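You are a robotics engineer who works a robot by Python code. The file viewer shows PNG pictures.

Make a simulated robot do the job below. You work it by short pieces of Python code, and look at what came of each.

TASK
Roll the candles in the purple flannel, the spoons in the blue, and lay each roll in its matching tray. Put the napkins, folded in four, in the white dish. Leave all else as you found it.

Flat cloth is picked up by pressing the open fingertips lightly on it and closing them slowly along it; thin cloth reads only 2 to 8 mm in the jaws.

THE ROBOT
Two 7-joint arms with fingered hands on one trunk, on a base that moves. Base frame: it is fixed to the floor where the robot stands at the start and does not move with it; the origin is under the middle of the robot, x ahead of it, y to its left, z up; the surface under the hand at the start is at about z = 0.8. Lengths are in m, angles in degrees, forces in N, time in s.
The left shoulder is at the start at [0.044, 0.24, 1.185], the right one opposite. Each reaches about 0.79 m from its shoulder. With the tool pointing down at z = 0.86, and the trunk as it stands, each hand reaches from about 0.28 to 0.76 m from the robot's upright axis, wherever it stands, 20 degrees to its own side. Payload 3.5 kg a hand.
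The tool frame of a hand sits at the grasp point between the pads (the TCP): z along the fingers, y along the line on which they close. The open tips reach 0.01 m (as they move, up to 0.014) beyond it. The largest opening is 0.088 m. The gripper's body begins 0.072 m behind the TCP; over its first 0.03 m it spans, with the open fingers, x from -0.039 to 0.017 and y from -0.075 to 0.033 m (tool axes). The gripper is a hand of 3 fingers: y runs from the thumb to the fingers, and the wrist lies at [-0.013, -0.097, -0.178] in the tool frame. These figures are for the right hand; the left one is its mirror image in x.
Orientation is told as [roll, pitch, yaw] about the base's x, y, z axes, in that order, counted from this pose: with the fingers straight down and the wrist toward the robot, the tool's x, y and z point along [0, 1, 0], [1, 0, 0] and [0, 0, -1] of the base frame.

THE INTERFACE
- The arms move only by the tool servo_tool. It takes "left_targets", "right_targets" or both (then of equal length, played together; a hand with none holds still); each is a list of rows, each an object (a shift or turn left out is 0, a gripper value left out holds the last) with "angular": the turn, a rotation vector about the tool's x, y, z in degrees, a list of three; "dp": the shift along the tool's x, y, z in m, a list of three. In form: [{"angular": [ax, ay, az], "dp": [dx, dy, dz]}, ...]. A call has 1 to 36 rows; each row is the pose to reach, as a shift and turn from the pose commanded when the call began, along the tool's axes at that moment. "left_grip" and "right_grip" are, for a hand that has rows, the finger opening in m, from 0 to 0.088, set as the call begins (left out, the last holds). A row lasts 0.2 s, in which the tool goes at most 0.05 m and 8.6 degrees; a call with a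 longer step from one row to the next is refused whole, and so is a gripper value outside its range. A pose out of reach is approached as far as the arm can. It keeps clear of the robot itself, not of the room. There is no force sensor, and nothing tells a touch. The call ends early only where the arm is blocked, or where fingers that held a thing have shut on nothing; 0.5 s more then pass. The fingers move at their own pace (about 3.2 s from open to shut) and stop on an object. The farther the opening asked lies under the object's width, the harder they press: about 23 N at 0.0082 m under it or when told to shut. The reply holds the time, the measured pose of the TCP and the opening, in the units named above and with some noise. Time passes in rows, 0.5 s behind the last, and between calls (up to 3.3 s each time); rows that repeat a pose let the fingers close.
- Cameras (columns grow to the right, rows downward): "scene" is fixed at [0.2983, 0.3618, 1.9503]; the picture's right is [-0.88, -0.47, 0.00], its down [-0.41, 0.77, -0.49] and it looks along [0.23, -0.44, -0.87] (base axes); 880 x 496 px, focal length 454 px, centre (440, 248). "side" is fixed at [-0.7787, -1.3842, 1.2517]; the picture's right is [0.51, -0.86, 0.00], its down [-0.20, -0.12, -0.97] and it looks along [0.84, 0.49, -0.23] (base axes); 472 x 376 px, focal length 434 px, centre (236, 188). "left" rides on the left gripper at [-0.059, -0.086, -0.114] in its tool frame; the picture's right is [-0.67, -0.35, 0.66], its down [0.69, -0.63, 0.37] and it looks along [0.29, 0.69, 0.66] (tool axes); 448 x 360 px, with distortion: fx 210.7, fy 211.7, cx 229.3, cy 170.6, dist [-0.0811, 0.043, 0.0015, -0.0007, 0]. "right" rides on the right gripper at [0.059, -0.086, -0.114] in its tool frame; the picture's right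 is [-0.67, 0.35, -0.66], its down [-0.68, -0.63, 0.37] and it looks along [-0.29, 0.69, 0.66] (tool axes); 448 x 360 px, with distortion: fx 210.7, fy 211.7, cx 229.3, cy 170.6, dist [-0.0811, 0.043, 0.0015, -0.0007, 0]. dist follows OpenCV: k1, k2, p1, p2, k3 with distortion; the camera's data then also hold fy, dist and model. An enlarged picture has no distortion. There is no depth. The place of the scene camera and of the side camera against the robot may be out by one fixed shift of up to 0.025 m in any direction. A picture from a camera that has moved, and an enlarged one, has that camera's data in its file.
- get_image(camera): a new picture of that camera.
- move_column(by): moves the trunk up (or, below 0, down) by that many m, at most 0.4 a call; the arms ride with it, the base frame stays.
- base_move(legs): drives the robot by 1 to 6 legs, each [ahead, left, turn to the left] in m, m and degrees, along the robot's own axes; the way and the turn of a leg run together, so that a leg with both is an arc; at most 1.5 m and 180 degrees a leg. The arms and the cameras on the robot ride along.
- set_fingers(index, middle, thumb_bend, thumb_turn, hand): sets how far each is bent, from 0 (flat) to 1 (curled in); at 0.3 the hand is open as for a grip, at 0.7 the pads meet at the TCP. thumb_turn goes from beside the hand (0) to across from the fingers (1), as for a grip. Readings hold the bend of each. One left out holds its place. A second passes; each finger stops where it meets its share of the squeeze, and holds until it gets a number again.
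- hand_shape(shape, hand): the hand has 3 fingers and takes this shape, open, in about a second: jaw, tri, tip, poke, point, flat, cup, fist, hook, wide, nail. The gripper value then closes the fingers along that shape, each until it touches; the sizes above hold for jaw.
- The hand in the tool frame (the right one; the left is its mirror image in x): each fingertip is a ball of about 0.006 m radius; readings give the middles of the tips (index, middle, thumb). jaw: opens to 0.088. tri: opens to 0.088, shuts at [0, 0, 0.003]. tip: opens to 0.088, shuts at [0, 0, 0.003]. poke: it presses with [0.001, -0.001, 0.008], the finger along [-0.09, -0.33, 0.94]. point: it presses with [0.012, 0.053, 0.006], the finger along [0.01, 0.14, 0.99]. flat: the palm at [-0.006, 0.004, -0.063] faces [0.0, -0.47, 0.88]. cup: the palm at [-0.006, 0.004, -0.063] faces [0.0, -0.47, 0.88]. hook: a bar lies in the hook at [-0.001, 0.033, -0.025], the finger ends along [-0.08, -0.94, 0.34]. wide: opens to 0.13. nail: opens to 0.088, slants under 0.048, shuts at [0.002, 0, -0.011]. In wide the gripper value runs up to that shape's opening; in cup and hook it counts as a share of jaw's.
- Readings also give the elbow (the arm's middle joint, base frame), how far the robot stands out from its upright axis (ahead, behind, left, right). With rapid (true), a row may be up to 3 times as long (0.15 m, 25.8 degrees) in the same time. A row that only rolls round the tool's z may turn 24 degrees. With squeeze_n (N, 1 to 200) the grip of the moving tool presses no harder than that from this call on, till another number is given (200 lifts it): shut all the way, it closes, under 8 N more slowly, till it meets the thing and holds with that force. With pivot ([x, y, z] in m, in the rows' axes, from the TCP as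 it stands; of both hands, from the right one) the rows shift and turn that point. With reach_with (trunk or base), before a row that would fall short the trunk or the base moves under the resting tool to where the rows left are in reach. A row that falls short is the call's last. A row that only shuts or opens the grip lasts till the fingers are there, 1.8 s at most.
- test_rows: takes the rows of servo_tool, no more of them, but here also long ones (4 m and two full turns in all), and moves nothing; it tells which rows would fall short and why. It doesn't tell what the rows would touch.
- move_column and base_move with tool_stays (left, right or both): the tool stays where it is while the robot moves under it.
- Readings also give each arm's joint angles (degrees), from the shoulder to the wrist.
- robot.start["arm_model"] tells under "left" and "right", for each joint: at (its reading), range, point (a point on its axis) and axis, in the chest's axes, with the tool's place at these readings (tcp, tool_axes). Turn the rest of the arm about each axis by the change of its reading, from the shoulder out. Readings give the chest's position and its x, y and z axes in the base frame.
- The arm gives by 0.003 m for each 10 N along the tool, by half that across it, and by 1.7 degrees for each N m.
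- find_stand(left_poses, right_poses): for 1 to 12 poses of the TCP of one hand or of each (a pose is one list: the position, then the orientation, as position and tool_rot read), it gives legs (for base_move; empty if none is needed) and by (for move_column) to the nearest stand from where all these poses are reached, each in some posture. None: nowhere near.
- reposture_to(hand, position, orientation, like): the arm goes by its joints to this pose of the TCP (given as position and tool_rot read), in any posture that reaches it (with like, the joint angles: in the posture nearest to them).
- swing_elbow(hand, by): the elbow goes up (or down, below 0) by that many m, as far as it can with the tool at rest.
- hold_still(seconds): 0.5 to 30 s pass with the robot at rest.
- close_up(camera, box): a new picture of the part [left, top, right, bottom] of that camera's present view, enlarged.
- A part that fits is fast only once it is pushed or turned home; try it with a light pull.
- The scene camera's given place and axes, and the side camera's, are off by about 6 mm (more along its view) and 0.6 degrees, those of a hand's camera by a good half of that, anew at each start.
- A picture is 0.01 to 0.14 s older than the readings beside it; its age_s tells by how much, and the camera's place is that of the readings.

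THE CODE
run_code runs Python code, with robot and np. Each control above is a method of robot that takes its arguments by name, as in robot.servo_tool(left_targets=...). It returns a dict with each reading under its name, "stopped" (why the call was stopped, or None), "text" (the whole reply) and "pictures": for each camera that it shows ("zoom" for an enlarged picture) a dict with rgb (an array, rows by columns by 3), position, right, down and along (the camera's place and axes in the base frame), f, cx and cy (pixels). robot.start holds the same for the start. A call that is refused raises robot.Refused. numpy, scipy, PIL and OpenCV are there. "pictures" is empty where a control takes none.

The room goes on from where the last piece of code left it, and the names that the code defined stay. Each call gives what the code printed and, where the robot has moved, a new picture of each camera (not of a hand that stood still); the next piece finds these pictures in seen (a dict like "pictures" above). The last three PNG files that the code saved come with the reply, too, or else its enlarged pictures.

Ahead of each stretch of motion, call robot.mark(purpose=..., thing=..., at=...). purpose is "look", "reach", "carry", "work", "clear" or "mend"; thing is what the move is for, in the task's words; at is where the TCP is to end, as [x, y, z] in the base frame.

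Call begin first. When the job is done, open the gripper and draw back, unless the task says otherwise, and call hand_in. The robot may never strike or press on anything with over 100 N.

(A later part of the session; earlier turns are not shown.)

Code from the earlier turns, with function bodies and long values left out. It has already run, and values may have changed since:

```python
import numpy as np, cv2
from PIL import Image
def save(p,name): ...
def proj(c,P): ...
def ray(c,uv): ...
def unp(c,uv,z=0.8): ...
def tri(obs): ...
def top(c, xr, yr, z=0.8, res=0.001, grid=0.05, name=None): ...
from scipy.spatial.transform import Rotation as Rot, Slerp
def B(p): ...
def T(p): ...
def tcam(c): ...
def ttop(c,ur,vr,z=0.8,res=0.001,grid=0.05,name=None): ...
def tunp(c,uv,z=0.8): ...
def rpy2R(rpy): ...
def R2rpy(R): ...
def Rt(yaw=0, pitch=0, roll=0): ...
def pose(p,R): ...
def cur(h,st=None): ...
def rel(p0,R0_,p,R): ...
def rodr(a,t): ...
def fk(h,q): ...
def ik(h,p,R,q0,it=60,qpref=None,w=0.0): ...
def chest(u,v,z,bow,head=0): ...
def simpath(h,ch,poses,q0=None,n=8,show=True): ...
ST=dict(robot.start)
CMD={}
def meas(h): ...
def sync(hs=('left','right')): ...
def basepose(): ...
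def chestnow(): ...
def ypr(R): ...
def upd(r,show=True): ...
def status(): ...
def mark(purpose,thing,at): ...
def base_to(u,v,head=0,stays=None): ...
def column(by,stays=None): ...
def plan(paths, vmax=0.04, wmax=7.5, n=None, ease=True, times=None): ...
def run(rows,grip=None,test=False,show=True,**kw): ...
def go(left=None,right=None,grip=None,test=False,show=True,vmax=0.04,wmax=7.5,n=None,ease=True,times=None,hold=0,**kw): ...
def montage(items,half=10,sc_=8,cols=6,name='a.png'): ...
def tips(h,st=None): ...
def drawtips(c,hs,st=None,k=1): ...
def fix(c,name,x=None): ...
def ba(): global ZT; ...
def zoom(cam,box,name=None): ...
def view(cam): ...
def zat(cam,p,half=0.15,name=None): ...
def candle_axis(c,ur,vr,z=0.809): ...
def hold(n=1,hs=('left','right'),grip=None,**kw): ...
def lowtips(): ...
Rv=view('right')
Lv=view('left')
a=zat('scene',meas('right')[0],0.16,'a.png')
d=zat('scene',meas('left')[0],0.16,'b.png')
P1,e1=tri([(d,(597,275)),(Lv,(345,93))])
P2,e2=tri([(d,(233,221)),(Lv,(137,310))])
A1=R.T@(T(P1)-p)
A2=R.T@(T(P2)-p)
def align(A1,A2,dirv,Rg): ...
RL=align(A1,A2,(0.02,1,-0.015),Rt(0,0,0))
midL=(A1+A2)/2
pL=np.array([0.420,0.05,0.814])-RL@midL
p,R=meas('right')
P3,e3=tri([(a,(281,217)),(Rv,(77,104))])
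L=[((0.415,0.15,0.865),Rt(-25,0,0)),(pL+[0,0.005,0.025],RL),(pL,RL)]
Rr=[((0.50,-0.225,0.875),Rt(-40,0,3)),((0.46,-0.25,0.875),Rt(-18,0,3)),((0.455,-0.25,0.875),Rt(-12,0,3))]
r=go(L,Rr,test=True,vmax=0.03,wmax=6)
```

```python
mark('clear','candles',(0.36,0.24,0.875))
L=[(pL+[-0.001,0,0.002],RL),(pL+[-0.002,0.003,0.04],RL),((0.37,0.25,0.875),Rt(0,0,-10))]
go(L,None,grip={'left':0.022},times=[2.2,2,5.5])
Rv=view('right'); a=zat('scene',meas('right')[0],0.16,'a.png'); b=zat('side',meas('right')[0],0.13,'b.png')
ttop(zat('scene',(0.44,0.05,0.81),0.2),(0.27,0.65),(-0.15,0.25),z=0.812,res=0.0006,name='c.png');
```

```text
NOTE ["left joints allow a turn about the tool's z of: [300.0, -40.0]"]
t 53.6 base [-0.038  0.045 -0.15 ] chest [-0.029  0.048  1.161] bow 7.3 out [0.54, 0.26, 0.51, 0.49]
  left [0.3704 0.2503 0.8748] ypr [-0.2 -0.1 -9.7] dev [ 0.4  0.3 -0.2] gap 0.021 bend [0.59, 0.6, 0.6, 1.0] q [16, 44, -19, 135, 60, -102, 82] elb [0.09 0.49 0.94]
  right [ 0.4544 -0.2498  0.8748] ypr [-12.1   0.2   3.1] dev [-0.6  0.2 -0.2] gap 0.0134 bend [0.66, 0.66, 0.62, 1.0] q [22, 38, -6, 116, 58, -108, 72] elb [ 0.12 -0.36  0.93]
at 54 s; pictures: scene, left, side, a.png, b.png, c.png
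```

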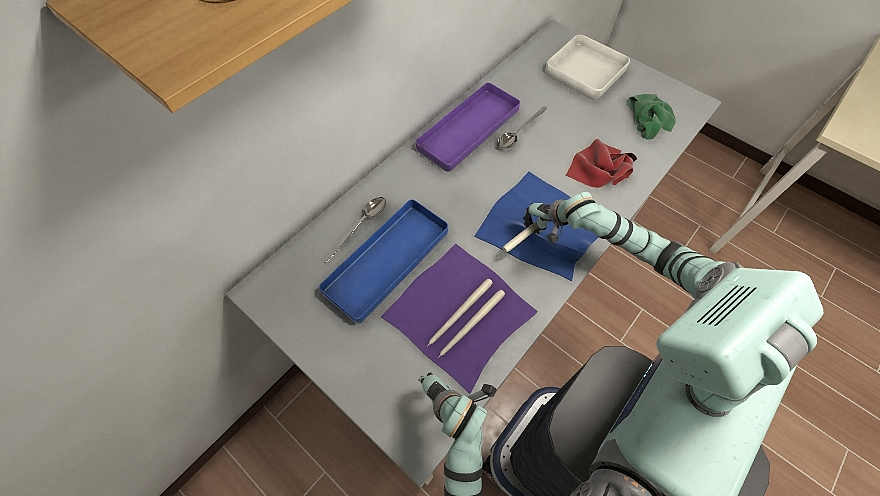

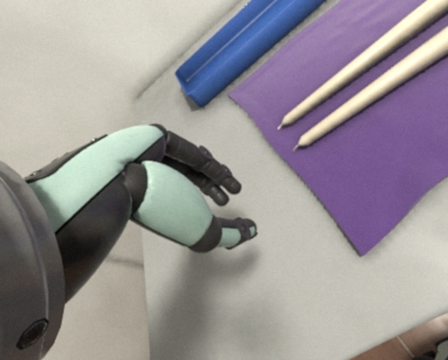

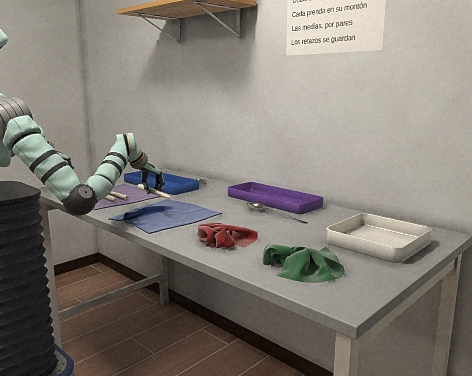

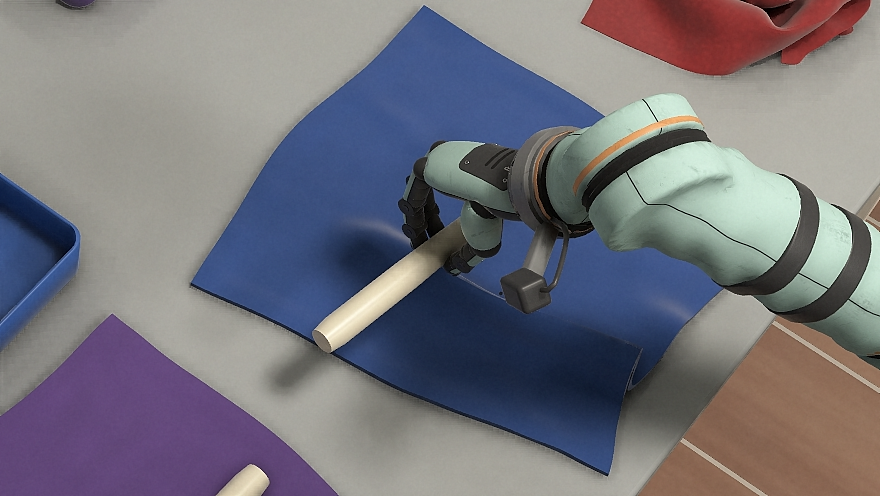

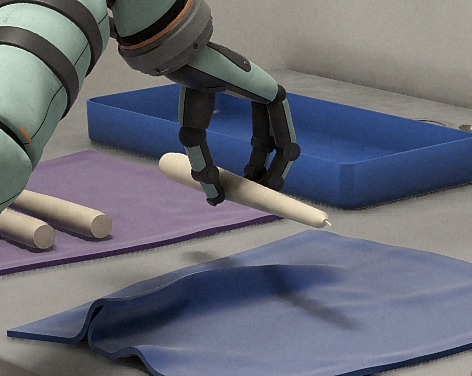

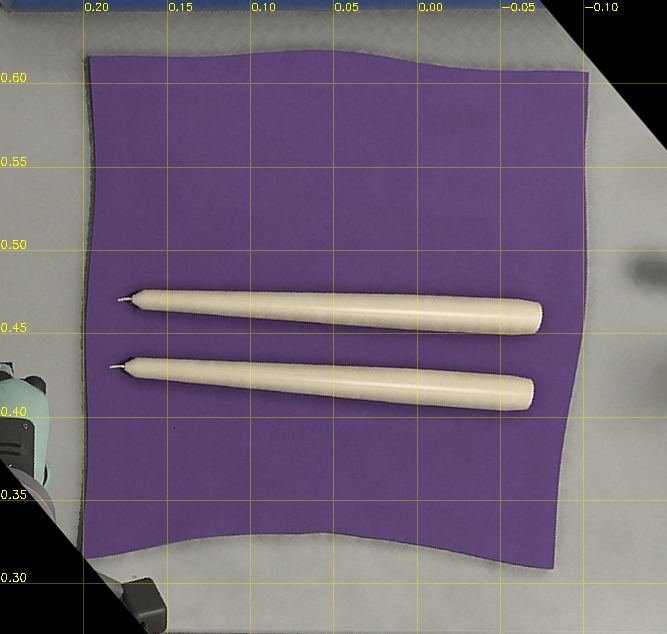

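```python
p,R=meas('right')
P1,e1=tri([(a,(322,341)),(Rv,(81,101))]); P2,e2=tri([(b,(326,221)),(Rv,(339,309))])
A1=R.T@(T(P1)-p); A2=R.T@(T(P2)-p); print(A1,A2,e1,e2,np.linalg.norm(P1-P2))
RR=align(A2,A1,(0.053,1,0.0),Rt(0,0,0)); midR=(A1+A2)/2
pR=np.array([0.444,0.05,0.829])-RR@midR; pR[2]=0.829; print(pR,ypr(RR))
Rr=[((0.447,-0.05,0.872),Rt(-2,0,3)),(pR+[0,-0.005,0.02],RR),(pR,RR)]
r=go(None,Rr,test=True,vmax=0.03,wmax=6)
simpath('right',chestnow(),Rr,ST['right_joint angles'])
if 'every row' in r['text'] and max(e1+e2)<0.004:
    mark('carry','candles',pR); go(None,Rr,vmax=0.035,wmax=6,times=[5.5,3.5,2]); lowtips()
    ttop(zat('scene',(0.44,0.05,0.81),0.2),(0.27,0.65),(-0.15,0.25),z=0.82,res=0.0006,name='b.png')
```

```text
[ 0.10855071 -0.00580653  0.00432949] [-0.1365785   0.001219   -0.01330115] [np.float64(0.00022848284309172337), np.float64(0.00022848284309184676)] [np.float64(0.0015111500035102374), np.float64(0.0015111500035101888)] 0.24586282055087208
[0.44745372 0.06406514 0.829     ] [-4.67128829 -0.050172    4.11528491]
TEST 13 rows: every row is in reach
right [ 0.447 -0.05   0.872] q [  34.   18.  -28.  114.   48. -119.   85.] err 0.000 0.0 worst 0.000 elbow [ 0.18 -0.25  0.91] wrist [ 0.35 -0.07  1.05]
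right [0.447 0.059 0.849] q [  40.    5.  -38.  100.   36. -117.   94.] err 0.000 0.0 worst 0.000 elbow [ 0.2  -0.18  0.91] wrist [0.35 0.04 1.03]
right [0.447 0.064 0.829] q [  40.    6.  -41.   97.   34. -112.   94.] err 0.000 0.0 worst 0.000 elbow [ 0.2  -0.18  0.91] wrist [0.35 0.05 1.01]
NOTE ["right joints allow a turn about the tool's z of: [40.0, -180.0]"]
t 57.7 base [-0.038  0.045 -0.15 ] chest [-0.028  0.05   1.161] bow 7.3 out [0.53, 0.26, 0.51, 0.32]
  left [0.3699 0.2509 0.8744] ypr [-0.2 -0.1 -9.8] dev [-0.1  0.9 -0.6] gap 0.021 bend [0.59, 0.6, 0.6, 1.0] q [16, 44, -19, 135, 60, -102, 82] elb [0.09 0.49 0.94]
  right [0.4473 0.0634 0.8296] ypr [-4.8  0.1  4.3] dev [-0.1 -0.7  0.6] gap 0.0134 bend [0.66, 0.66, 0.62, 1.0] q [46, 12, -48, 98, 42, -112, 104] elb [ 0.22 -0.2   0.93]
left [[0.3864, 0.2458, 0.8712], [0.3866, 0.2585, 0.8699], [0.3524, 0.2501, 0.8713]]
right [[0.4577, 0.0689, 0.8273], [0.4569, 0.054, 0.8264], [0.4326, 0.0648, 0.8267]]
at 58 s; pictures: scene, right, side, b.png
```

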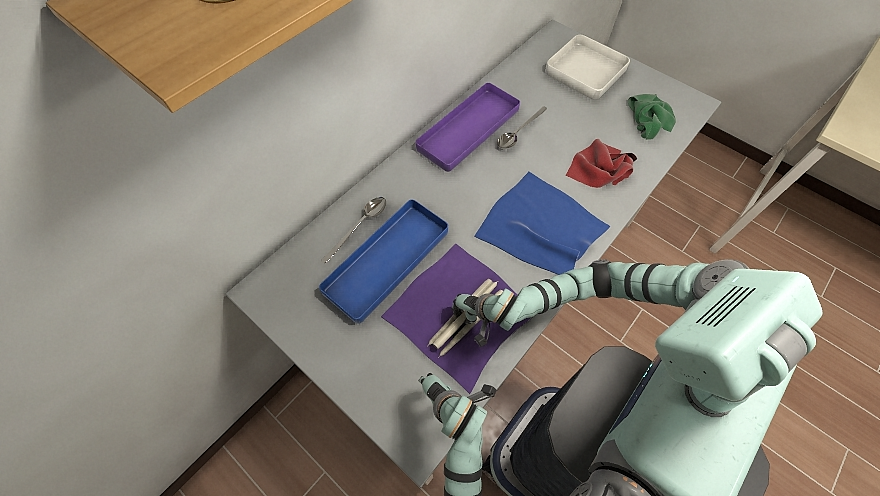

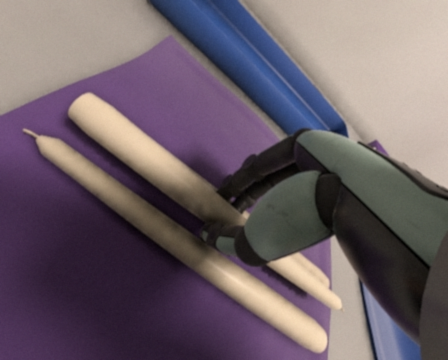

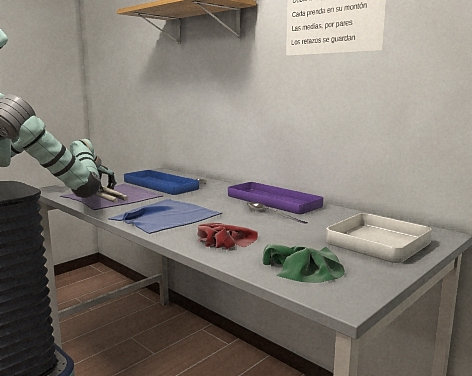

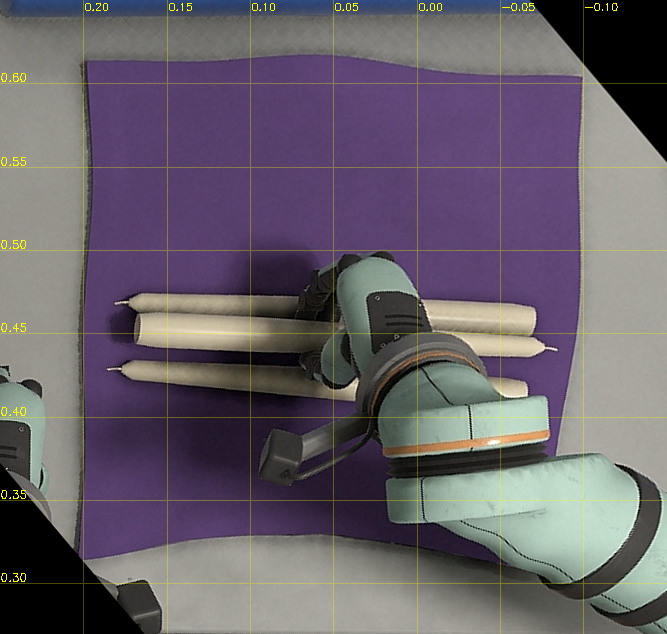

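```python
mark('clear','candles',pR+[0,0,0.03])
go(None,[(pR+[0,0,0.0015],RR)],grip={'right':0.024},n=2,show=False)
mark('reach','purple flannel',(0.33,-0.04,0.835))
L=[((0.365,0.235,0.87),Rt(0,-2,-8)),((0.345,0.185,0.855),Rt(0,-5,-6)),((0.330,0.150,0.835),Rt(0,-8,-4))]
Rr=[(pR+[-0.002,-0.005,0.03],RR),((0.38,-0.02,0.862),Rt(-2,-4,4)),((0.321,-0.042,0.835),Rt(0,-8,4))]
r=go(L,Rr,test=True)
simpath('left',chestnow(),L,ST['left_joint angles']); simpath('right',chestnow(),Rr,ST['right_joint angles'])
if 'every row' in r['text']:
    go(L,Rr,grip=0.036,times=[2,3,3]); lowtips()
    a=view('left'); b=view('right')
    Image.fromarray(np.hstack([ttop(a,(0.25,0.55),(-0.12,0.24),z=0.804,res=0.0006),ttop(b,(0.25,0.55),(-0.12,0.24),z=0.804,res=0.0006)])).save('a.png')
    ttop(zat('scene',(0.44,0.05,0.81),0.2),(0.27,0.65),(-0.15,0.25),z=0.812,res=0.0006,name='b.png')
```

```text
NOTE ["right joints allow a turn about the tool's z of: [40.0, -180.0]"]
TEST 7 rows: every row is in reach
left [0.365 0.235 0.87 ] q [  16.   41.  -23.  136.   54. -105.   84.] err 0.000 0.0 worst 0.000 elbow [0.09 0.47 0.93] wrist [0.26 0.27 1.04]
left [0.345 0.185 0.855] q [  16.   33.  -34.  138.   40. -110.   89.] err 0.000 0.0 worst 0.000 elbow [0.09 0.43 0.9 ] wrist [0.23 0.22 1.02]
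left [0.33  0.15  0.835] q [  16.   28.  -44.  135.   27. -110.   91.] err 0.000 0.0 worst 0.000 elbow [0.08 0.41 0.89] wrist [0.21 0.18 1.  ]
right [0.445 0.059 0.859] q [  46.   12.  -45.  102.   46. -119.  104.] err 0.000 0.0 worst 0.000 elbow [ 0.23 -0.2   0.94] wrist [0.35 0.04 1.04]
right [ 0.38  -0.02   0.862] q [  32.   25.  -44.  126.   45. -123.  104.] err 0.000 0.0 worst 0.000 elbow [ 0.17 -0.28  0.91] wrist [ 0.27 -0.04  1.03]
right [ 0.321 -0.042  0.835] q [  24.   34.  -54.  136.   31. -115.  106.] err 0.000 0.0 worst 0.000 elbow [ 0.12 -0.33  0.91] wrist [ 0.2  -0.07  1.  ]
NOTE ["left joints allow a turn about the tool's z of: [360.0, -50.0]", "right joints allow a turn about the tool's z of: [50.0, -90.0]"]
t 62.4 base [-0.038  0.045 -0.15 ] chest [-0.029  0.049  1.161] bow 7.3 out [0.42, 0.26, 0.43, 0.45]
  left [0.3298 0.1505 0.8349] ypr [ 0.2 -8.1 -3.9] dev [-0.2  0.5 -0.1] gap 0.034 bend [0.53, 0.53, 0.55, 1.0] q [15, 28, -44, 136, 26, -111, 91] elb [0.08 0.41 0.89]
  right [ 0.3205 -0.0428  0.8351] ypr [-0.2 -8.1  4.2] dev [-0.5 -0.8  0.1] gap 0.0353 bend [0.54, 0.54, 0.54, 1.0] q [23, 33, -53, 136, 30, -115, 105] elb [ 0.12 -0.33  0.91]
left [[0.3537, 0.1447, 0.8348], [0.3539, 0.1595, 0.8332], [0.3057, 0.1501, 0.8282]]
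right [[0.3448, -0.0377, 0.8351], [0.3435, -0.0515, 0.8346], [0.2956, -0.0421, 0.8298]]
at 62 s; pictures: scene, right, left, side, a.png, b.png
```

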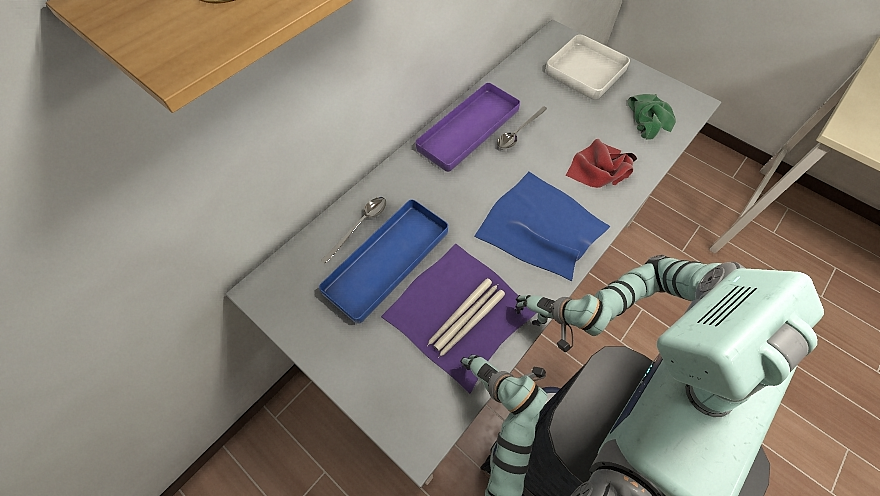

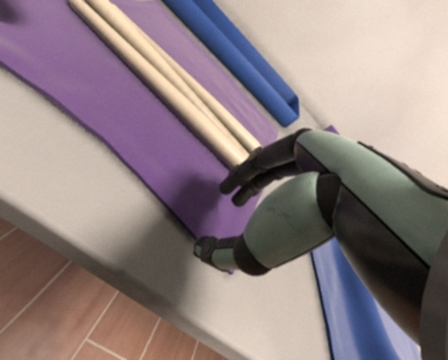

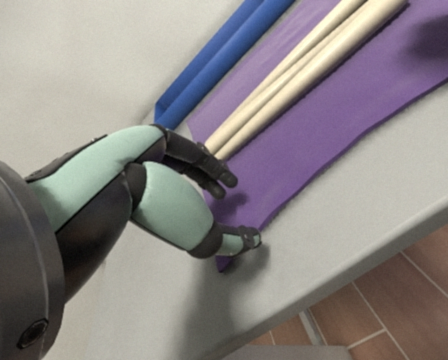

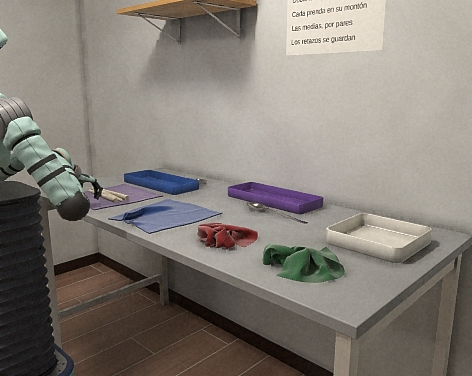

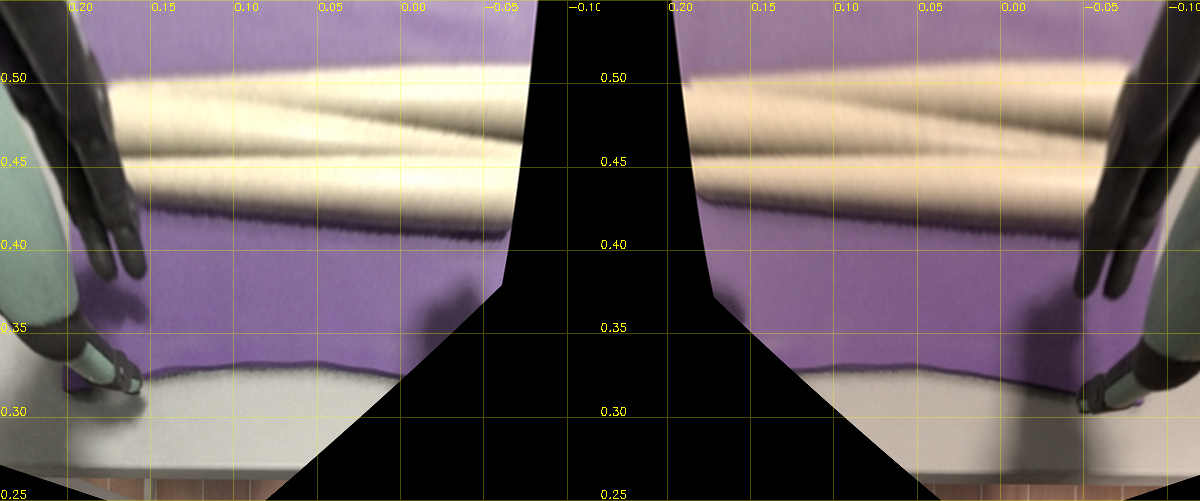

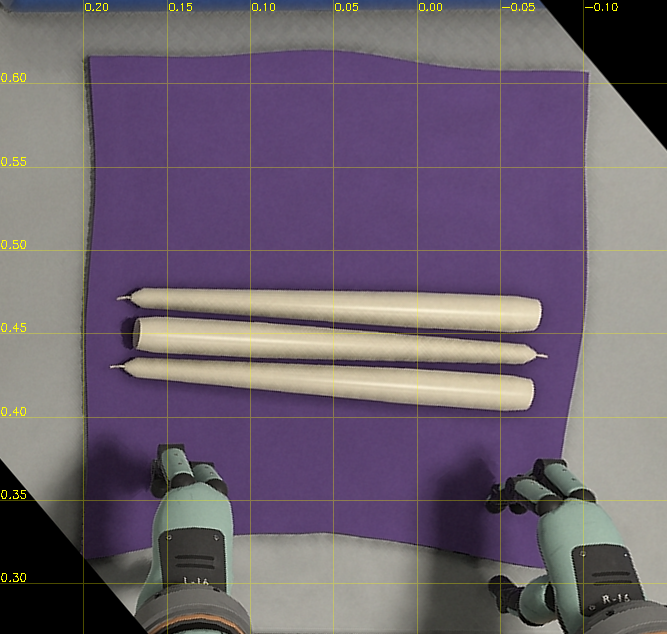

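```python
import re
_run=run
def run(rows,grip=None,test=False,show=True,**kw):
    hs=list(rows); N=len(rows[hs[0]]); r=None
    for a in range(0,N,36):
        args={h+'_targets':[rel(*CMD[h],p,R) for p,R in rows[h][a:a+36]] for h in hs}
        if test:
            r=robot.test_rows(**args); print('TEST',N,'rows:',[l for l in r['text'].split('\n') if 'fingertips' not in l]); return r
        if grip is not None and a==0:
            for h in hs:
                g=grip.get(h) if isinstance(grip,dict) else grip
                if g is not None: args[h+'_grip']=float(g)
        r=robot.servo_tool(**args,**kw)
        for h in hs: CMD[h]=rows[h][min(a+36,N)-1]
        upd(r,False)
        extra=[l for l in r['text'].split('\n') if (':' not in l[:32] or 'reach' in l or 'short' in l or 'block' in l) and 'joints allow' not in l]
        if extra: print('NOTE',extra)
        if r.get('stopped') or any('reach' in l for l in extra):
            sync(hs); break
    if show: status()
    return r
mark('reach','purple flannel',(0.323,-0.042,0.809))
go([((0.332,0.150,0.809),Rt(0,-4,-3))],[((0.322,-0.042,0.809),Rt(0,-4,3))],vmax=0.012); lowtips()
mark('work','purple flannel',(0.334,-0.042,0.808))
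go([((0.344,0.150,0.8078),Rt(0,-4,-3))],[((0.334,-0.042,0.8078),Rt(0,-4,3))],n=7,ease=False,grip=0.0,squeeze_n=22); lowtips()
zat('scene',(0.36,0.05,0.81),0.15,'a.png'); zat('left',meas('left')[0],0.06,'b.png'); zat('right',meas('right')[0],0.06,'c.png');
```

```text
t 63.7 base [-0.038  0.045 -0.15 ] chest [-0.03   0.049  1.161] bow 7.2 out [0.42, 0.26, 0.43, 0.45]
  left [0.3316 0.1499 0.8114] ypr [ 0.  -3.9 -3.2] dev [-0.4 -0.1  2.4] gap 0.0347 bend [0.53, 0.53, 0.55, 1.0] q [16, 28, -44, 131, 30, -110, 91] elb [0.08 0.41 0.89]
  right [ 0.3208 -0.0422  0.8107] ypr [-0.2 -3.9  3.3] dev [-1.2 -0.2  1.7] gap 0.0355 bend [0.54, 0.54, 0.53, 1.0] q [24, 33, -54, 132, 33, -113, 105] elb [ 0.12 -0.33  0.91]
left [[0.3554, 0.1441, 0.8094], [0.3559, 0.1589, 0.8096], [0.3074, 0.1499, 0.8078]]
right [[0.345, -0.0372, 0.8088], [0.3446, -0.0515, 0.8085], [0.298, -0.0419, 0.8065]]
t 65.9 base [-0.038  0.045 -0.15 ] chest [-0.031  0.048  1.161] bow 7.2 out [0.42, 0.26, 0.43, 0.45]
  left [0.3435 0.1497 0.8119] ypr [ 0.  -4.1 -3.2] dev [-0.5 -0.3  4.1] gap 0.0 bend [0.7, 0.7, 0.7, 1.0] q [18, 28, -43, 129, 30, -108, 90] elb [0.09 0.4  0.89]
  right [ 0.3331 -0.0423  0.8109] ypr [-0.2 -4.   3.3] dev [-0.9 -0.3  3.1] gap 0.0 bend [0.71, 0.71, 0.7, 1.0] q [25, 33, -52, 130, 34, -112, 104] elb [ 0.13 -0.33  0.91]
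left [[0.3459, 0.1442, 0.8097], [0.3496, 0.1582, 0.8092], [0.3316, 0.1501, 0.8068]]
right [[0.3335, -0.035, 0.8089], [0.3364, -0.0506, 0.8082], [0.3234, -0.0414, 0.807]]
at 67 s; pictures: scene, right, left, side, a.png, b.png, c.png
```

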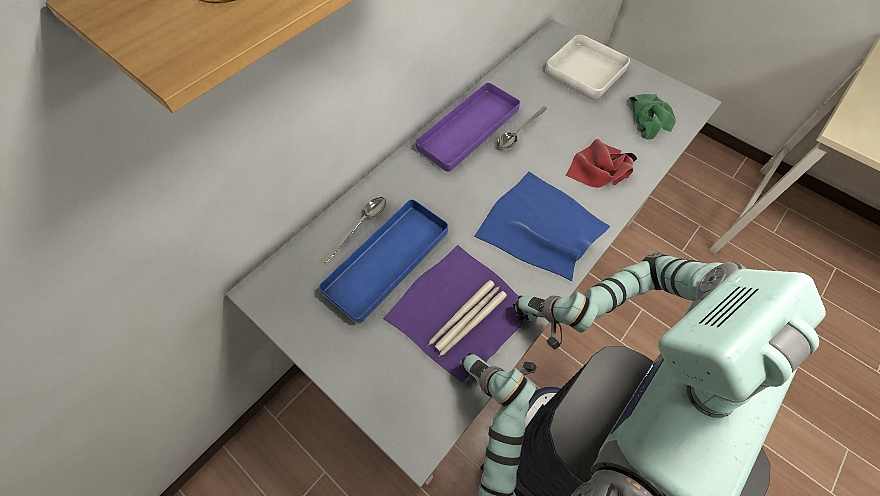

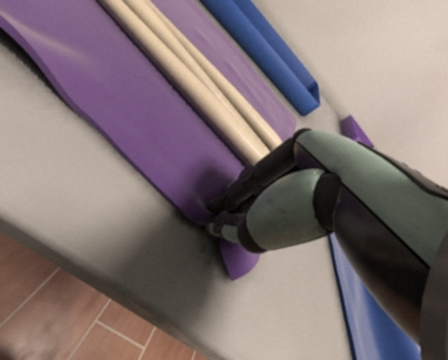

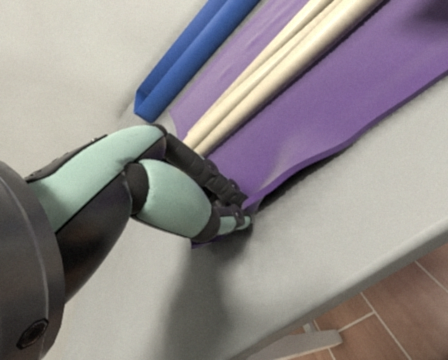

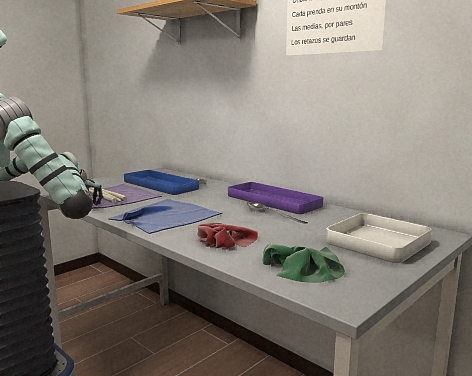

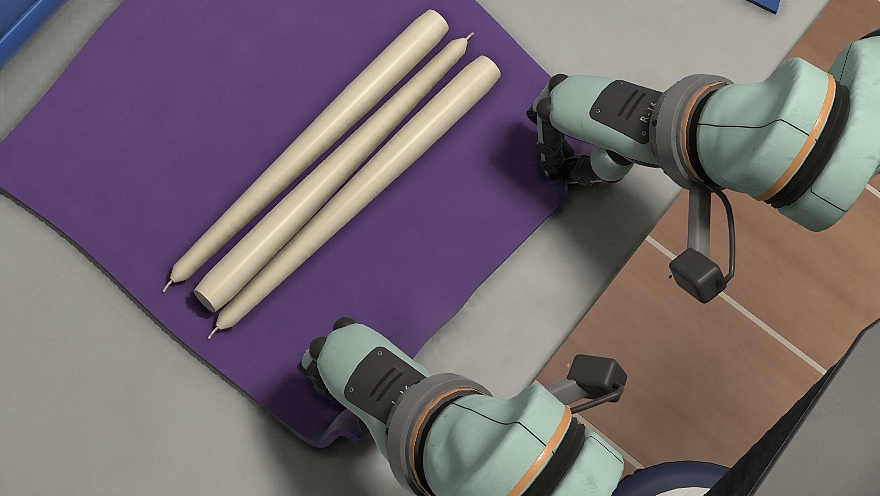

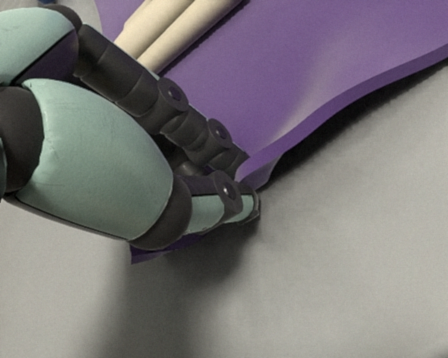

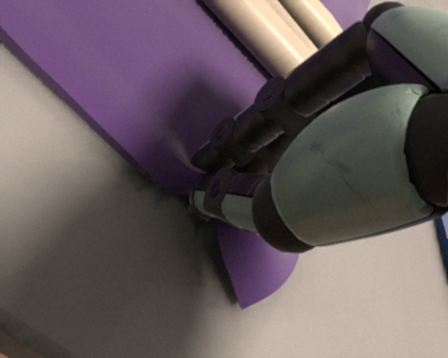

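```python
mark('work','purple flannel',(0.35,-0.042,0.845))
go([((0.355,0.150,0.845),Rt(0,3,-3))],[((0.346,-0.042,0.845),Rt(0,3,3))],vmax=0.012); lowtips()
zat('side',(0.36,-0.03,0.83),0.10,'a.png'); zat('left',meas('left')[0],0.06,'b.png'); zat('right',meas('right')[0],0.06,'c.png');
```

```text
t 68.8 base [-0.038  0.045 -0.15 ] chest [-0.029  0.048  1.161] bow 7.3 out [0.43, 0.26, 0.39, 0.42]
  left [0.3547 0.1504 0.8448] ypr [ 0.   3.1 -3.1] dev [-0.3  0.4 -0.2] gap 0.0 bend [0.71, 0.72, 0.68, 1.0] q [21, 20, -33, 129, 48, -127, 90] elb [0.11 0.37 0.88]
  right [ 0.3461 -0.0429  0.845 ] ypr [0.2 3.1 3. ] dev [ 0.1 -0.9  0. ] gap 0.0 bend [0.71, 0.71, 0.7, 1.0] q [29, 29, -43, 130, 54, -126, 105] elb [ 0.15 -0.3   0.91]
left [[0.3557, 0.1446, 0.8414], [0.357, 0.1595, 0.842], [0.3444, 0.1494, 0.8424]]
right [[0.3467, -0.0369, 0.8426], [0.3478, -0.0503, 0.843], [0.3386, -0.0438, 0.8423]]
at 72 s; pictures: scene, right, left, side, a.png, b.png, c.png
```

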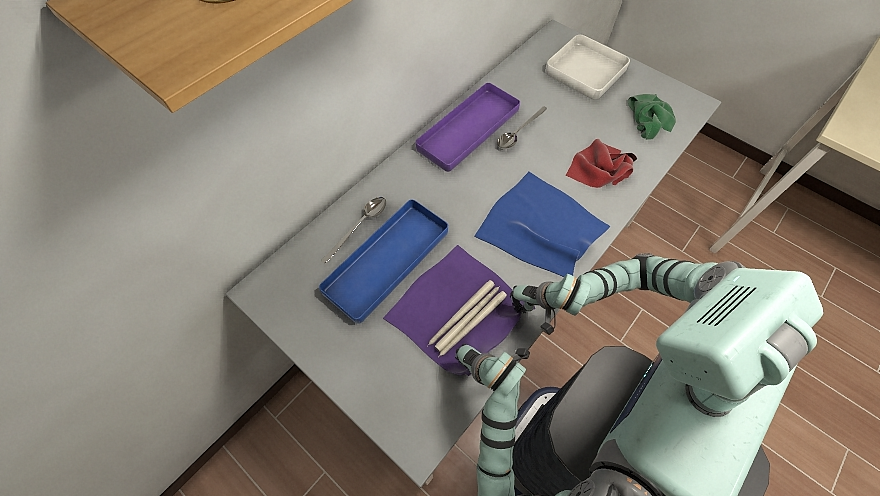

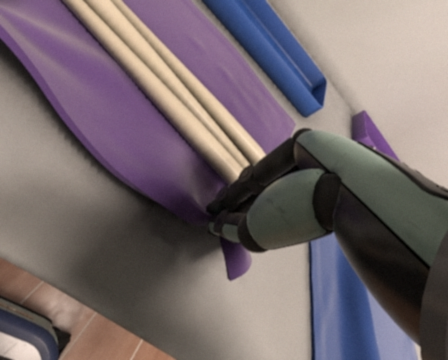

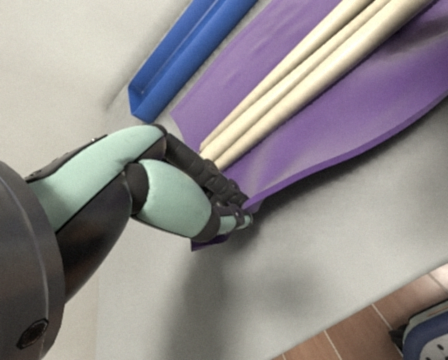

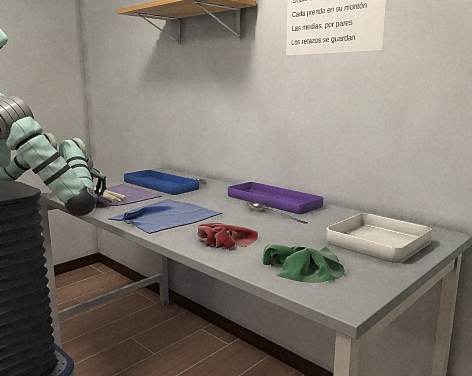

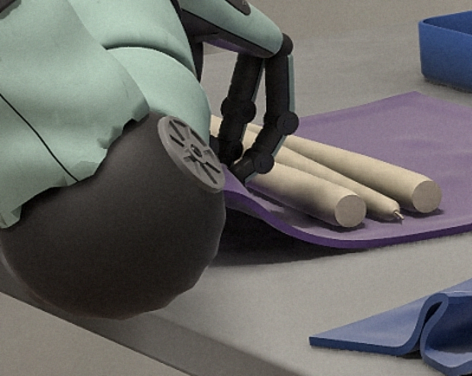

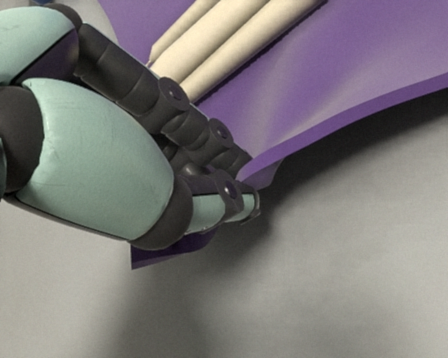

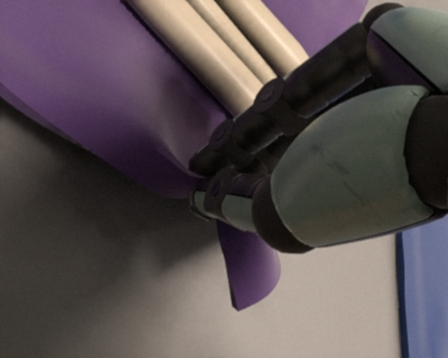

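```python
mark('work','purple flannel',(0.42,-0.044,0.872))
L=[((0.388,0.152,0.869),Rt(0,13,-3)),((0.432,0.153,0.872),Rt(0,27,-3))]
Rr=[((0.378,-0.044,0.869),Rt(0,13,3)),((0.420,-0.045,0.872),Rt(0,27,3))]
go(L,Rr,vmax=0.015,wmax=5)
base_to(0.005,0.048,0,'both')
r=column(-0.04,'both')
zat('side',(0.42,-0.03,0.83),0.10,'a.png'); zat('scene',(0.44,0.05,0.81),0.17,'b.png');
```

```text
t 73.4 base [-0.038  0.045 -0.15 ] chest [-0.027  0.049  1.16 ] bow 7.4 out [0.54, 0.26, 0.37, 0.38]
  left [0.4322 0.1533 0.8717] ypr [ 0.2 27.  -3.1] dev [ 0.2  0.3 -0.3] gap 0.0 bend [0.71, 0.72, 0.68, 1.0] q [46, 21, -25, 100, 92, -145, 104] elb [0.23 0.35 0.95]
  right [ 0.4196 -0.0455  0.872 ] ypr [ 0.  27.1  3.3] dev [-0.4 -0.5 -0. ] gap 0.0 bend [0.71, 0.71, 0.7, 1.0] q [47, 24, -30, 102, 94, -142, 107] elb [ 0.24 -0.26  0.96]
t 75.4 base [0.006 0.05  0.15 ] chest [0.016 0.052 1.161] bow 7.4 out [0.49, 0.26, 0.4, 0.41]
  left [0.4332 0.1528 0.8714] ypr [ 0.2 27.  -3.1] dev [0. 0. 0.] gap 0.0 bend [0.71, 0.72, 0.68, 1.0] q [43, 25, -31, 110, 98, -147, 114] elb [0.26 0.38 0.95]
  right [ 0.4207 -0.0453  0.8719] ypr [ 0.1 27.   3.3] dev [0. 0. 0.] gap 0.0 bend [0.71, 0.71, 0.7, 1.0] q [44, 28, -34, 112, 99, -144, 117] elb [ 0.27 -0.28  0.96]
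t 76.8 base [0.006 0.05  0.15 ] chest [0.031 0.052 1.119] bow 10.2 out [0.49, 0.26, 0.42, 0.43]
  left [0.4325 0.1526 0.8722] ypr [ 0.2 26.9 -3.2] dev [0. 0. 0.] gap 0.0 bend [0.71, 0.72, 0.68, 1.0] q [53, 34, -35, 116, 113, -149, 127] elb [0.31 0.4  0.95]
  right [ 0.4205 -0.0453  0.8729] ypr [ 0.  26.9  3.3] dev [0. 0. 0.] gap 0.0 bend [0.71, 0.71, 0.7, 1.0] q [54, 36, -37, 118, 113, -146, 129] elb [ 0.31 -0.31  0.95]
at 77 s; pictures: scene, right, left, side, a.png, b.png
```

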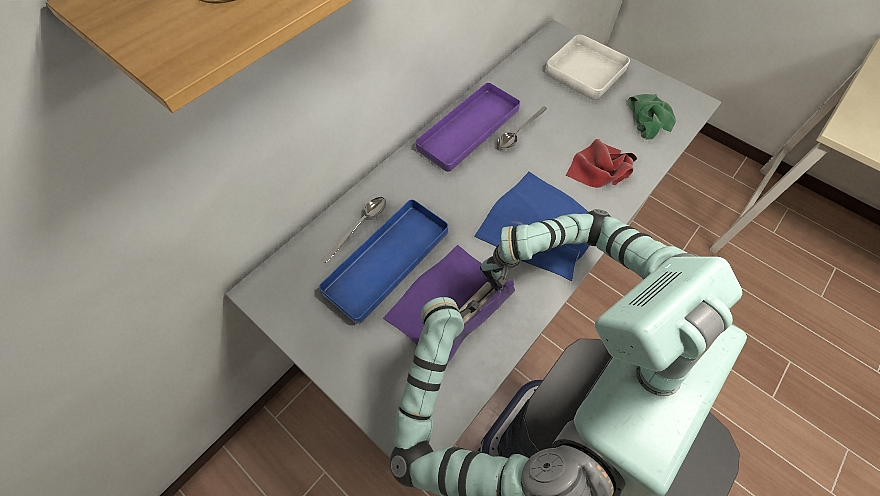

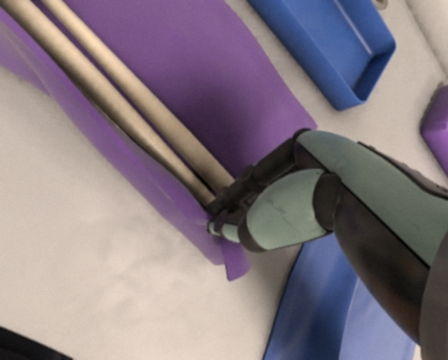

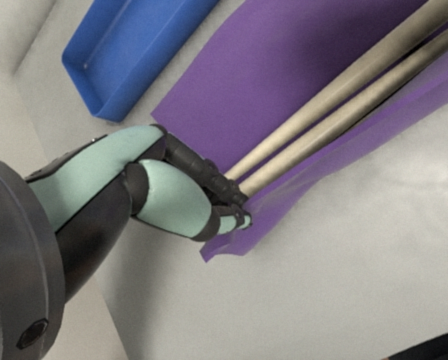

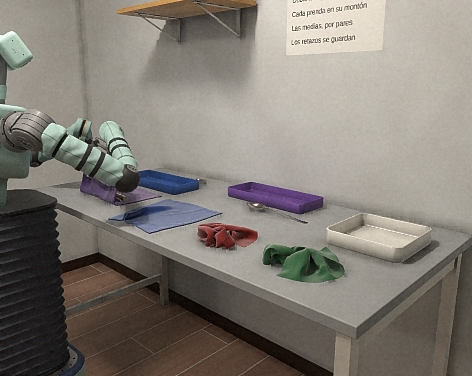

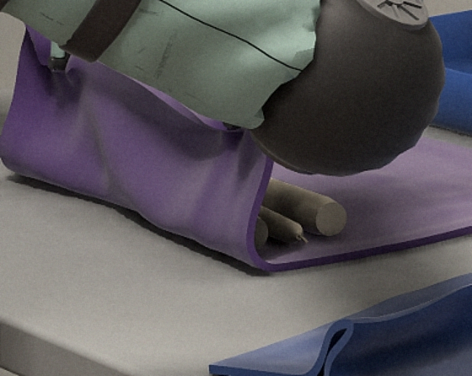

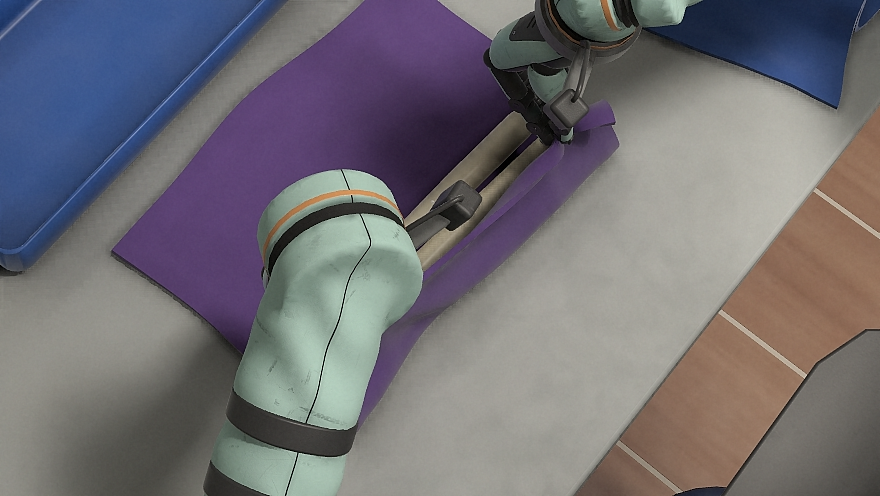

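```python
for roll in (3,15,25):
    print('roll',roll)
    q=simpath('right',chestnow(),[((0.455,-0.045,0.853),Rt(0,42,roll*0.7)),((0.482,-0.045,0.822),Rt(0,58,roll)),((0.45,-0.035,0.87),Rt(0,10,roll)),((0.445,-0.035,0.822),Rt(0,-35,roll)),((0.47,-0.035,0.83),Rt(0,10,roll)),((0.49,-0.035,0.83),Rt(0,55,roll)),((0.55,-0.035,0.83),Rt(0,55,roll))],ST['right_joint angles'])
```

```text
roll 3
right [ 0.455 -0.045  0.853] q [  59.   31.  -37.   95.  121. -147.  119.] err 0.000 0.0 worst 0.000 elbow [ 0.33 -0.28  0.96] wrist [ 0.5  -0.06  1.05]
right [ 0.482 -0.045  0.822] q [  64.   23.  -37.   67.  127. -150.  108.] err 0.000 0.0 worst 0.000 elbow [ 0.35 -0.23  0.97] wrist [ 0.58 -0.07  1.  ]
right [ 0.45  -0.035  0.87 ] q [  46.   27.  -33.  123.   86. -146.  117.] err 0.000 0.0 worst 0.000 elbow [ 0.28 -0.28  0.91] wrist [ 0.39 -0.06  1.06]
right [ 0.445 -0.035  0.822] q [  33.   38.  -65.  129.   -3. -101.  112.] err 0.000 0.0 worst 0.000 elbow [ 0.21 -0.34  0.89] wrist [ 0.26 -0.06  0.91]
right [ 0.47  -0.035  0.83 ] q [  44.   27.  -35.  116.   71. -130.  103.] err 0.000 0.0 worst 0.000 elbow [ 0.27 -0.28  0.9 ] wrist [ 0.41 -0.06  1.02]
right [ 0.49  -0.035  0.83 ] q [  66.   23.  -38.   68.  123. -146.  106.] err 0.000 0.0 worst 0.000 elbow [ 0.35 -0.23  0.98] wrist [ 0.58 -0.06  1.01]
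right [ 0.55  -0.035  0.83 ] q [  76.   13.  -30.   37.  104. -138.   82.] err 0.000 0.0 worst 0.000 elbow [ 0.37 -0.16  1.02] wrist [ 0.64 -0.06  1.01]
roll 15
right [ 0.455 -0.045  0.853] q [  54.   30.  -31.   98.  118. -144.  118.] err 0.000 0.0 worst 0.000 elbow [ 0.31 -0.28  0.94] wrist [ 0.5  -0.09  1.05]
right [ 0.482 -0.045  0.822] q [  58.   24.  -30.   72.  123. -144.  110.] err 0.000 0.0 worst 0.000 elbow [ 0.33 -0.25  0.95] wrist [ 0.57 -0.1   0.99]
right [ 0.45  -0.035  0.87 ] q [  37.   23.  -23.  125.   77. -134.  105.] err 0.000 0.0 worst 0.000 elbow [ 0.25 -0.27  0.87] wrist [ 0.38 -0.09  1.05]
right [ 0.445 -0.035  0.822] q [ 14.  34. -45. 130. -13. -68.  90.] err 0.000 0.0 worst 0.000 elbow [ 0.12 -0.33  0.85] wrist [ 0.27 -0.09  0.9 ]
right [ 0.47  -0.035  0.83 ] q [  35.   22.  -24.  118.   66. -121.   92.] err 0.000 0.0 worst 0.000 elbow [ 0.23 -0.27  0.87] wrist [ 0.4  -0.09  1.01]
right [ 0.49  -0.035  0.83 ] q [  59.   23.  -28.   73.  120. -144.  110.] err 0.000 0.0 worst 0.000 elbow [ 0.33 -0.24  0.95] wrist [ 0.57 -0.09  1.01]
right [ 0.55  -0.035  0.83 ] q [  70.   15.  -20.   46.  105. -139.   91.] err 0.000 0.0 worst 0.000 elbow [ 0.36 -0.19  0.99] wrist [ 0.63 -0.09  1.01]
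roll 25
right [ 0.455 -0.045  0.853] q [  50.   29.  -26.  100.  115. -141.  117.] err 0.000 0.0 worst 0.000 elbow [ 0.3  -0.29  0.93] wrist [ 0.49 -0.11  1.04]
right [ 0.482 -0.045  0.822] q [  53.   25.  -23.   76.  120. -139.  112.] err 0.000 0.0 worst 0.000 elbow [ 0.31 -0.26  0.93] wrist [ 0.56 -0.13  0.99]
right [ 0.45  -0.035  0.87 ] q [  31.   19.  -16.  126.   73. -125.   96.] err 0.000 0.0 worst 0.000 elbow [ 0.21 -0.26  0.85] wrist [ 0.38 -0.12  1.04]
right [ 0.445 -0.035  0.822] q [  2.  22. -29. 128.  -3. -44.  61.] err 0.000 0.0 worst 0.000 elbow [ 0.05 -0.29  0.83] wrist [ 0.28 -0.12  0.89]
right [ 0.47  -0.035  0.83 ] q [  29.   18.  -16.  119.   64. -113.   85.] err 0.000 0.0 worst 0.000 elbow [ 0.2  -0.26  0.85] wrist [ 0.4  -0.12  1.  ]
right [ 0.49  -0.035  0.83 ] q [  54.   23.  -21.   77.  117. -140.  112.] err 0.000 0.0 worst 0.000 elbow [ 0.31 -0.25  0.93] wrist [ 0.56 -0.12  1.  ]
right [ 0.55  -0.035  0.83 ] q [  64.   17.  -15.   53.  105. -136.   95.] err 0.000 0.0 worst 0.000 elbow [ 0.35 -0.21  0.97] wrist [ 0.62 -0.12  1.  ]
at 77 s; pictures: none, as the robot has not moved
```

```python
mark('work','purple flannel',(0.485,-0.045,0.823))
L=[((0.466,0.153,0.853),Rt(0,42,-6)),((0.486,0.153,0.835),Rt(0,53,-9)),((0.491,0.153,0.821),Rt(0,58,-10))]
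Rr=[((0.456,-0.045,0.854),Rt(0,42,6)),((0.480,-0.045,0.837),Rt(0,53,9)),((0.486,-0.045,0.823),Rt(0,58,10))]
r=go(L,Rr,vmax=0.015,wmax=5,test=True)
if 'every row' in r['text']:
    go(L,Rr,vmax=0.015,wmax=5); lowtips()
    zat('side',(0.45,-0.03,0.83),0.10,'a.png'); zat('scene',(0.44,0.05,0.81),0.17,'b.png');
```

```text
TEST 8 rows: ['every row is in reach']
t 78.9 base [0.006 0.05  0.15 ] chest [0.031 0.052 1.119] bow 10.2 out [0.63, 0.26, 0.38, 0.38]
  left [0.491  0.1529 0.8212] ypr [-0.  57.8 -9.9] dev [-0.  -0.1  0.2] gap 0.0 bend [0.71, 0.72, 0.68, 1.0] q [63, 26, -38, 68, 124, -140, 104] elb [0.34 0.35 0.97]
  right [ 0.4853 -0.0448  0.8222] ypr [ 0.1 57.9 10. ] dev [-0.7  0.2 -0.8] gap 0.0 bend [0.71, 0.71, 0.7, 1.0] q [64, 28, -40, 70, 125, -137, 104] elb [ 0.34 -0.25  0.98]
left [[0.4893, 0.1468, 0.8188], [0.4897, 0.1615, 0.8205], [0.4832, 0.1516, 0.8283]]
right [[0.4843, -0.0385, 0.8207], [0.4843, -0.0526, 0.8188], [0.4801, -0.0457, 0.8273]]
at 79 s; pictures: scene, right, left, side, a.png, b.png
```

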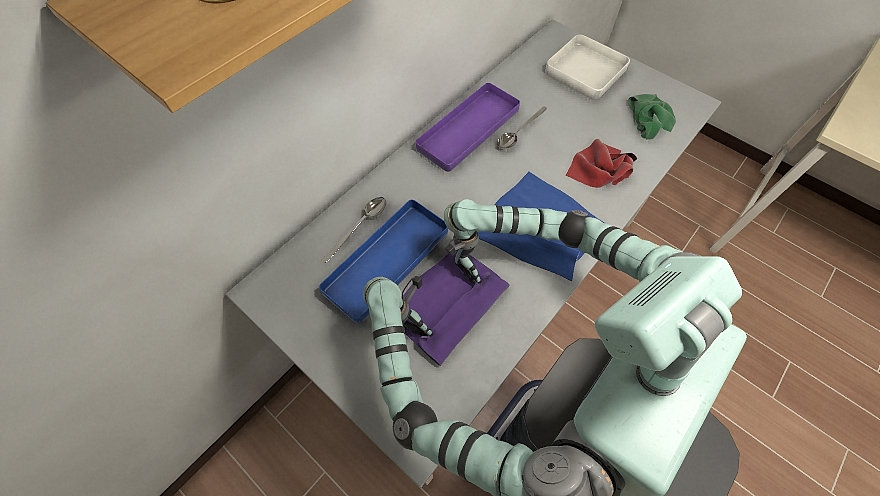

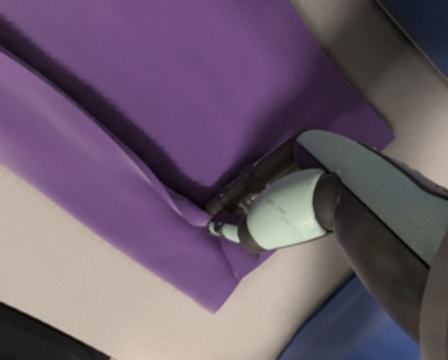

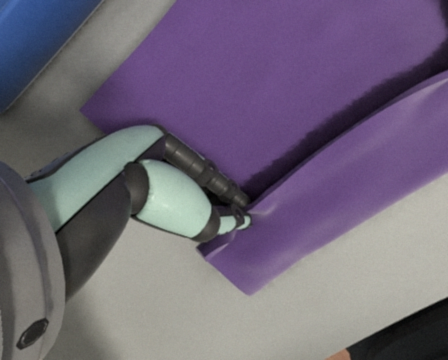

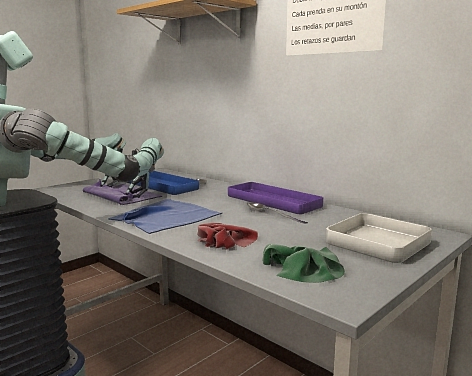

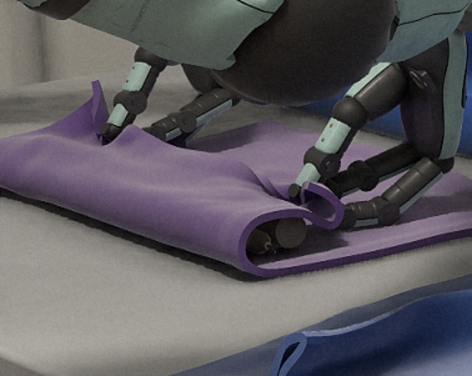

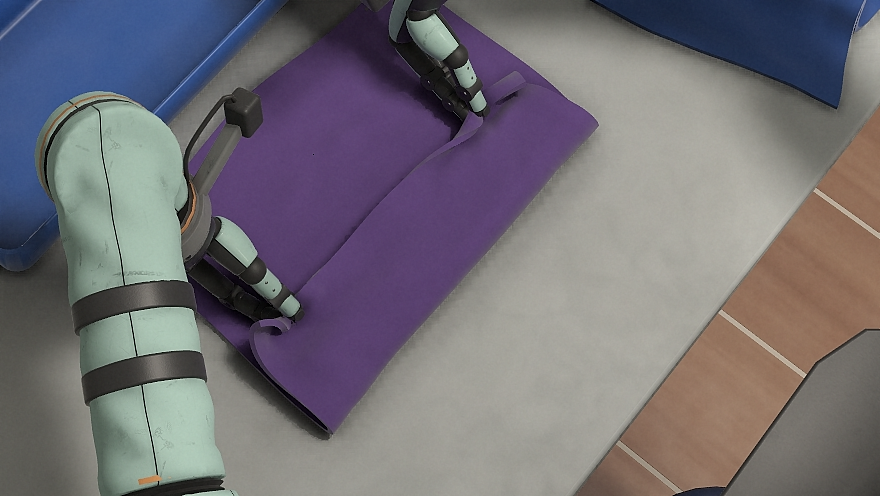

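```python
mark('reach','purple flannel',(0.44,-0.04,0.875))
L=[((0.497,0.153,0.829),Rt(0,58,-10)),((0.505,0.151,0.856),Rt(0,45,-10)),((0.475,0.148,0.882),Rt(0,10,-8)),((0.448,0.146,0.878),Rt(0,-22,-6))]
Rr=[((0.492,-0.045,0.831),Rt(0,58,10)),((0.500,-0.043,0.857),Rt(0,45,10)),((0.468,-0.041,0.882),Rt(0,10,8)),((0.440,-0.040,0.878),Rt(0,-22,6))]
r=go(L,Rr,times=[3,2.5,5,5],test=True)
if 'every row' in r['text']:
    go(L,Rr,times=[3,2.5,5,5],grip=0.088); lowtips()
    zat('side',(0.45,-0.03,0.83),0.10,'a.png'); zat('scene',(0.44,0.05,0.81),0.17,'b.png');
```

```text
TEST 17 rows: ['every row is in reach']
STOPPED: stopped in row 1 (left hand): the arm was blocked; the commanded pose is now the measured one
NOTE ['stopped in row 1 (left hand): the arm was blocked; the commanded pose is now the measured one']
t 80.2 base [0.006 0.05  0.15 ] chest [0.017 0.052 1.12 ] bow 9.5 out [0.62, 0.26, 0.38, 0.38]
  left [0.4879 0.1498 0.8413] ypr [ -0.5  56.2 -10.6] dev [0. 0. 0.] gap 0.0645 bend [0.4, 0.42, 0.38, 0.98] q [65, 27, -38, 67, 125, -140, 104] elb [0.35 0.35 0.98]
  right [ 0.4822 -0.0408  0.8437] ypr [ 0.8 56.2 10.9] dev [0. 0. 0.] gap 0.0735 bend [0.37, 0.38, 0.35, 0.97] q [66, 28, -40, 70, 126, -137, 104] elb [ 0.35 -0.25  0.99]
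left [[0.5114, 0.1445, 0.8071], [0.504, 0.1582, 0.8075], [0.4625, 0.1496, 0.876]]
right [[0.5035, -0.0364, 0.8077], [0.501, -0.0488, 0.8078], [0.4536, -0.041, 0.884]]
at 83 s; pictures: scene, right, left, side, a.png, b.png
```

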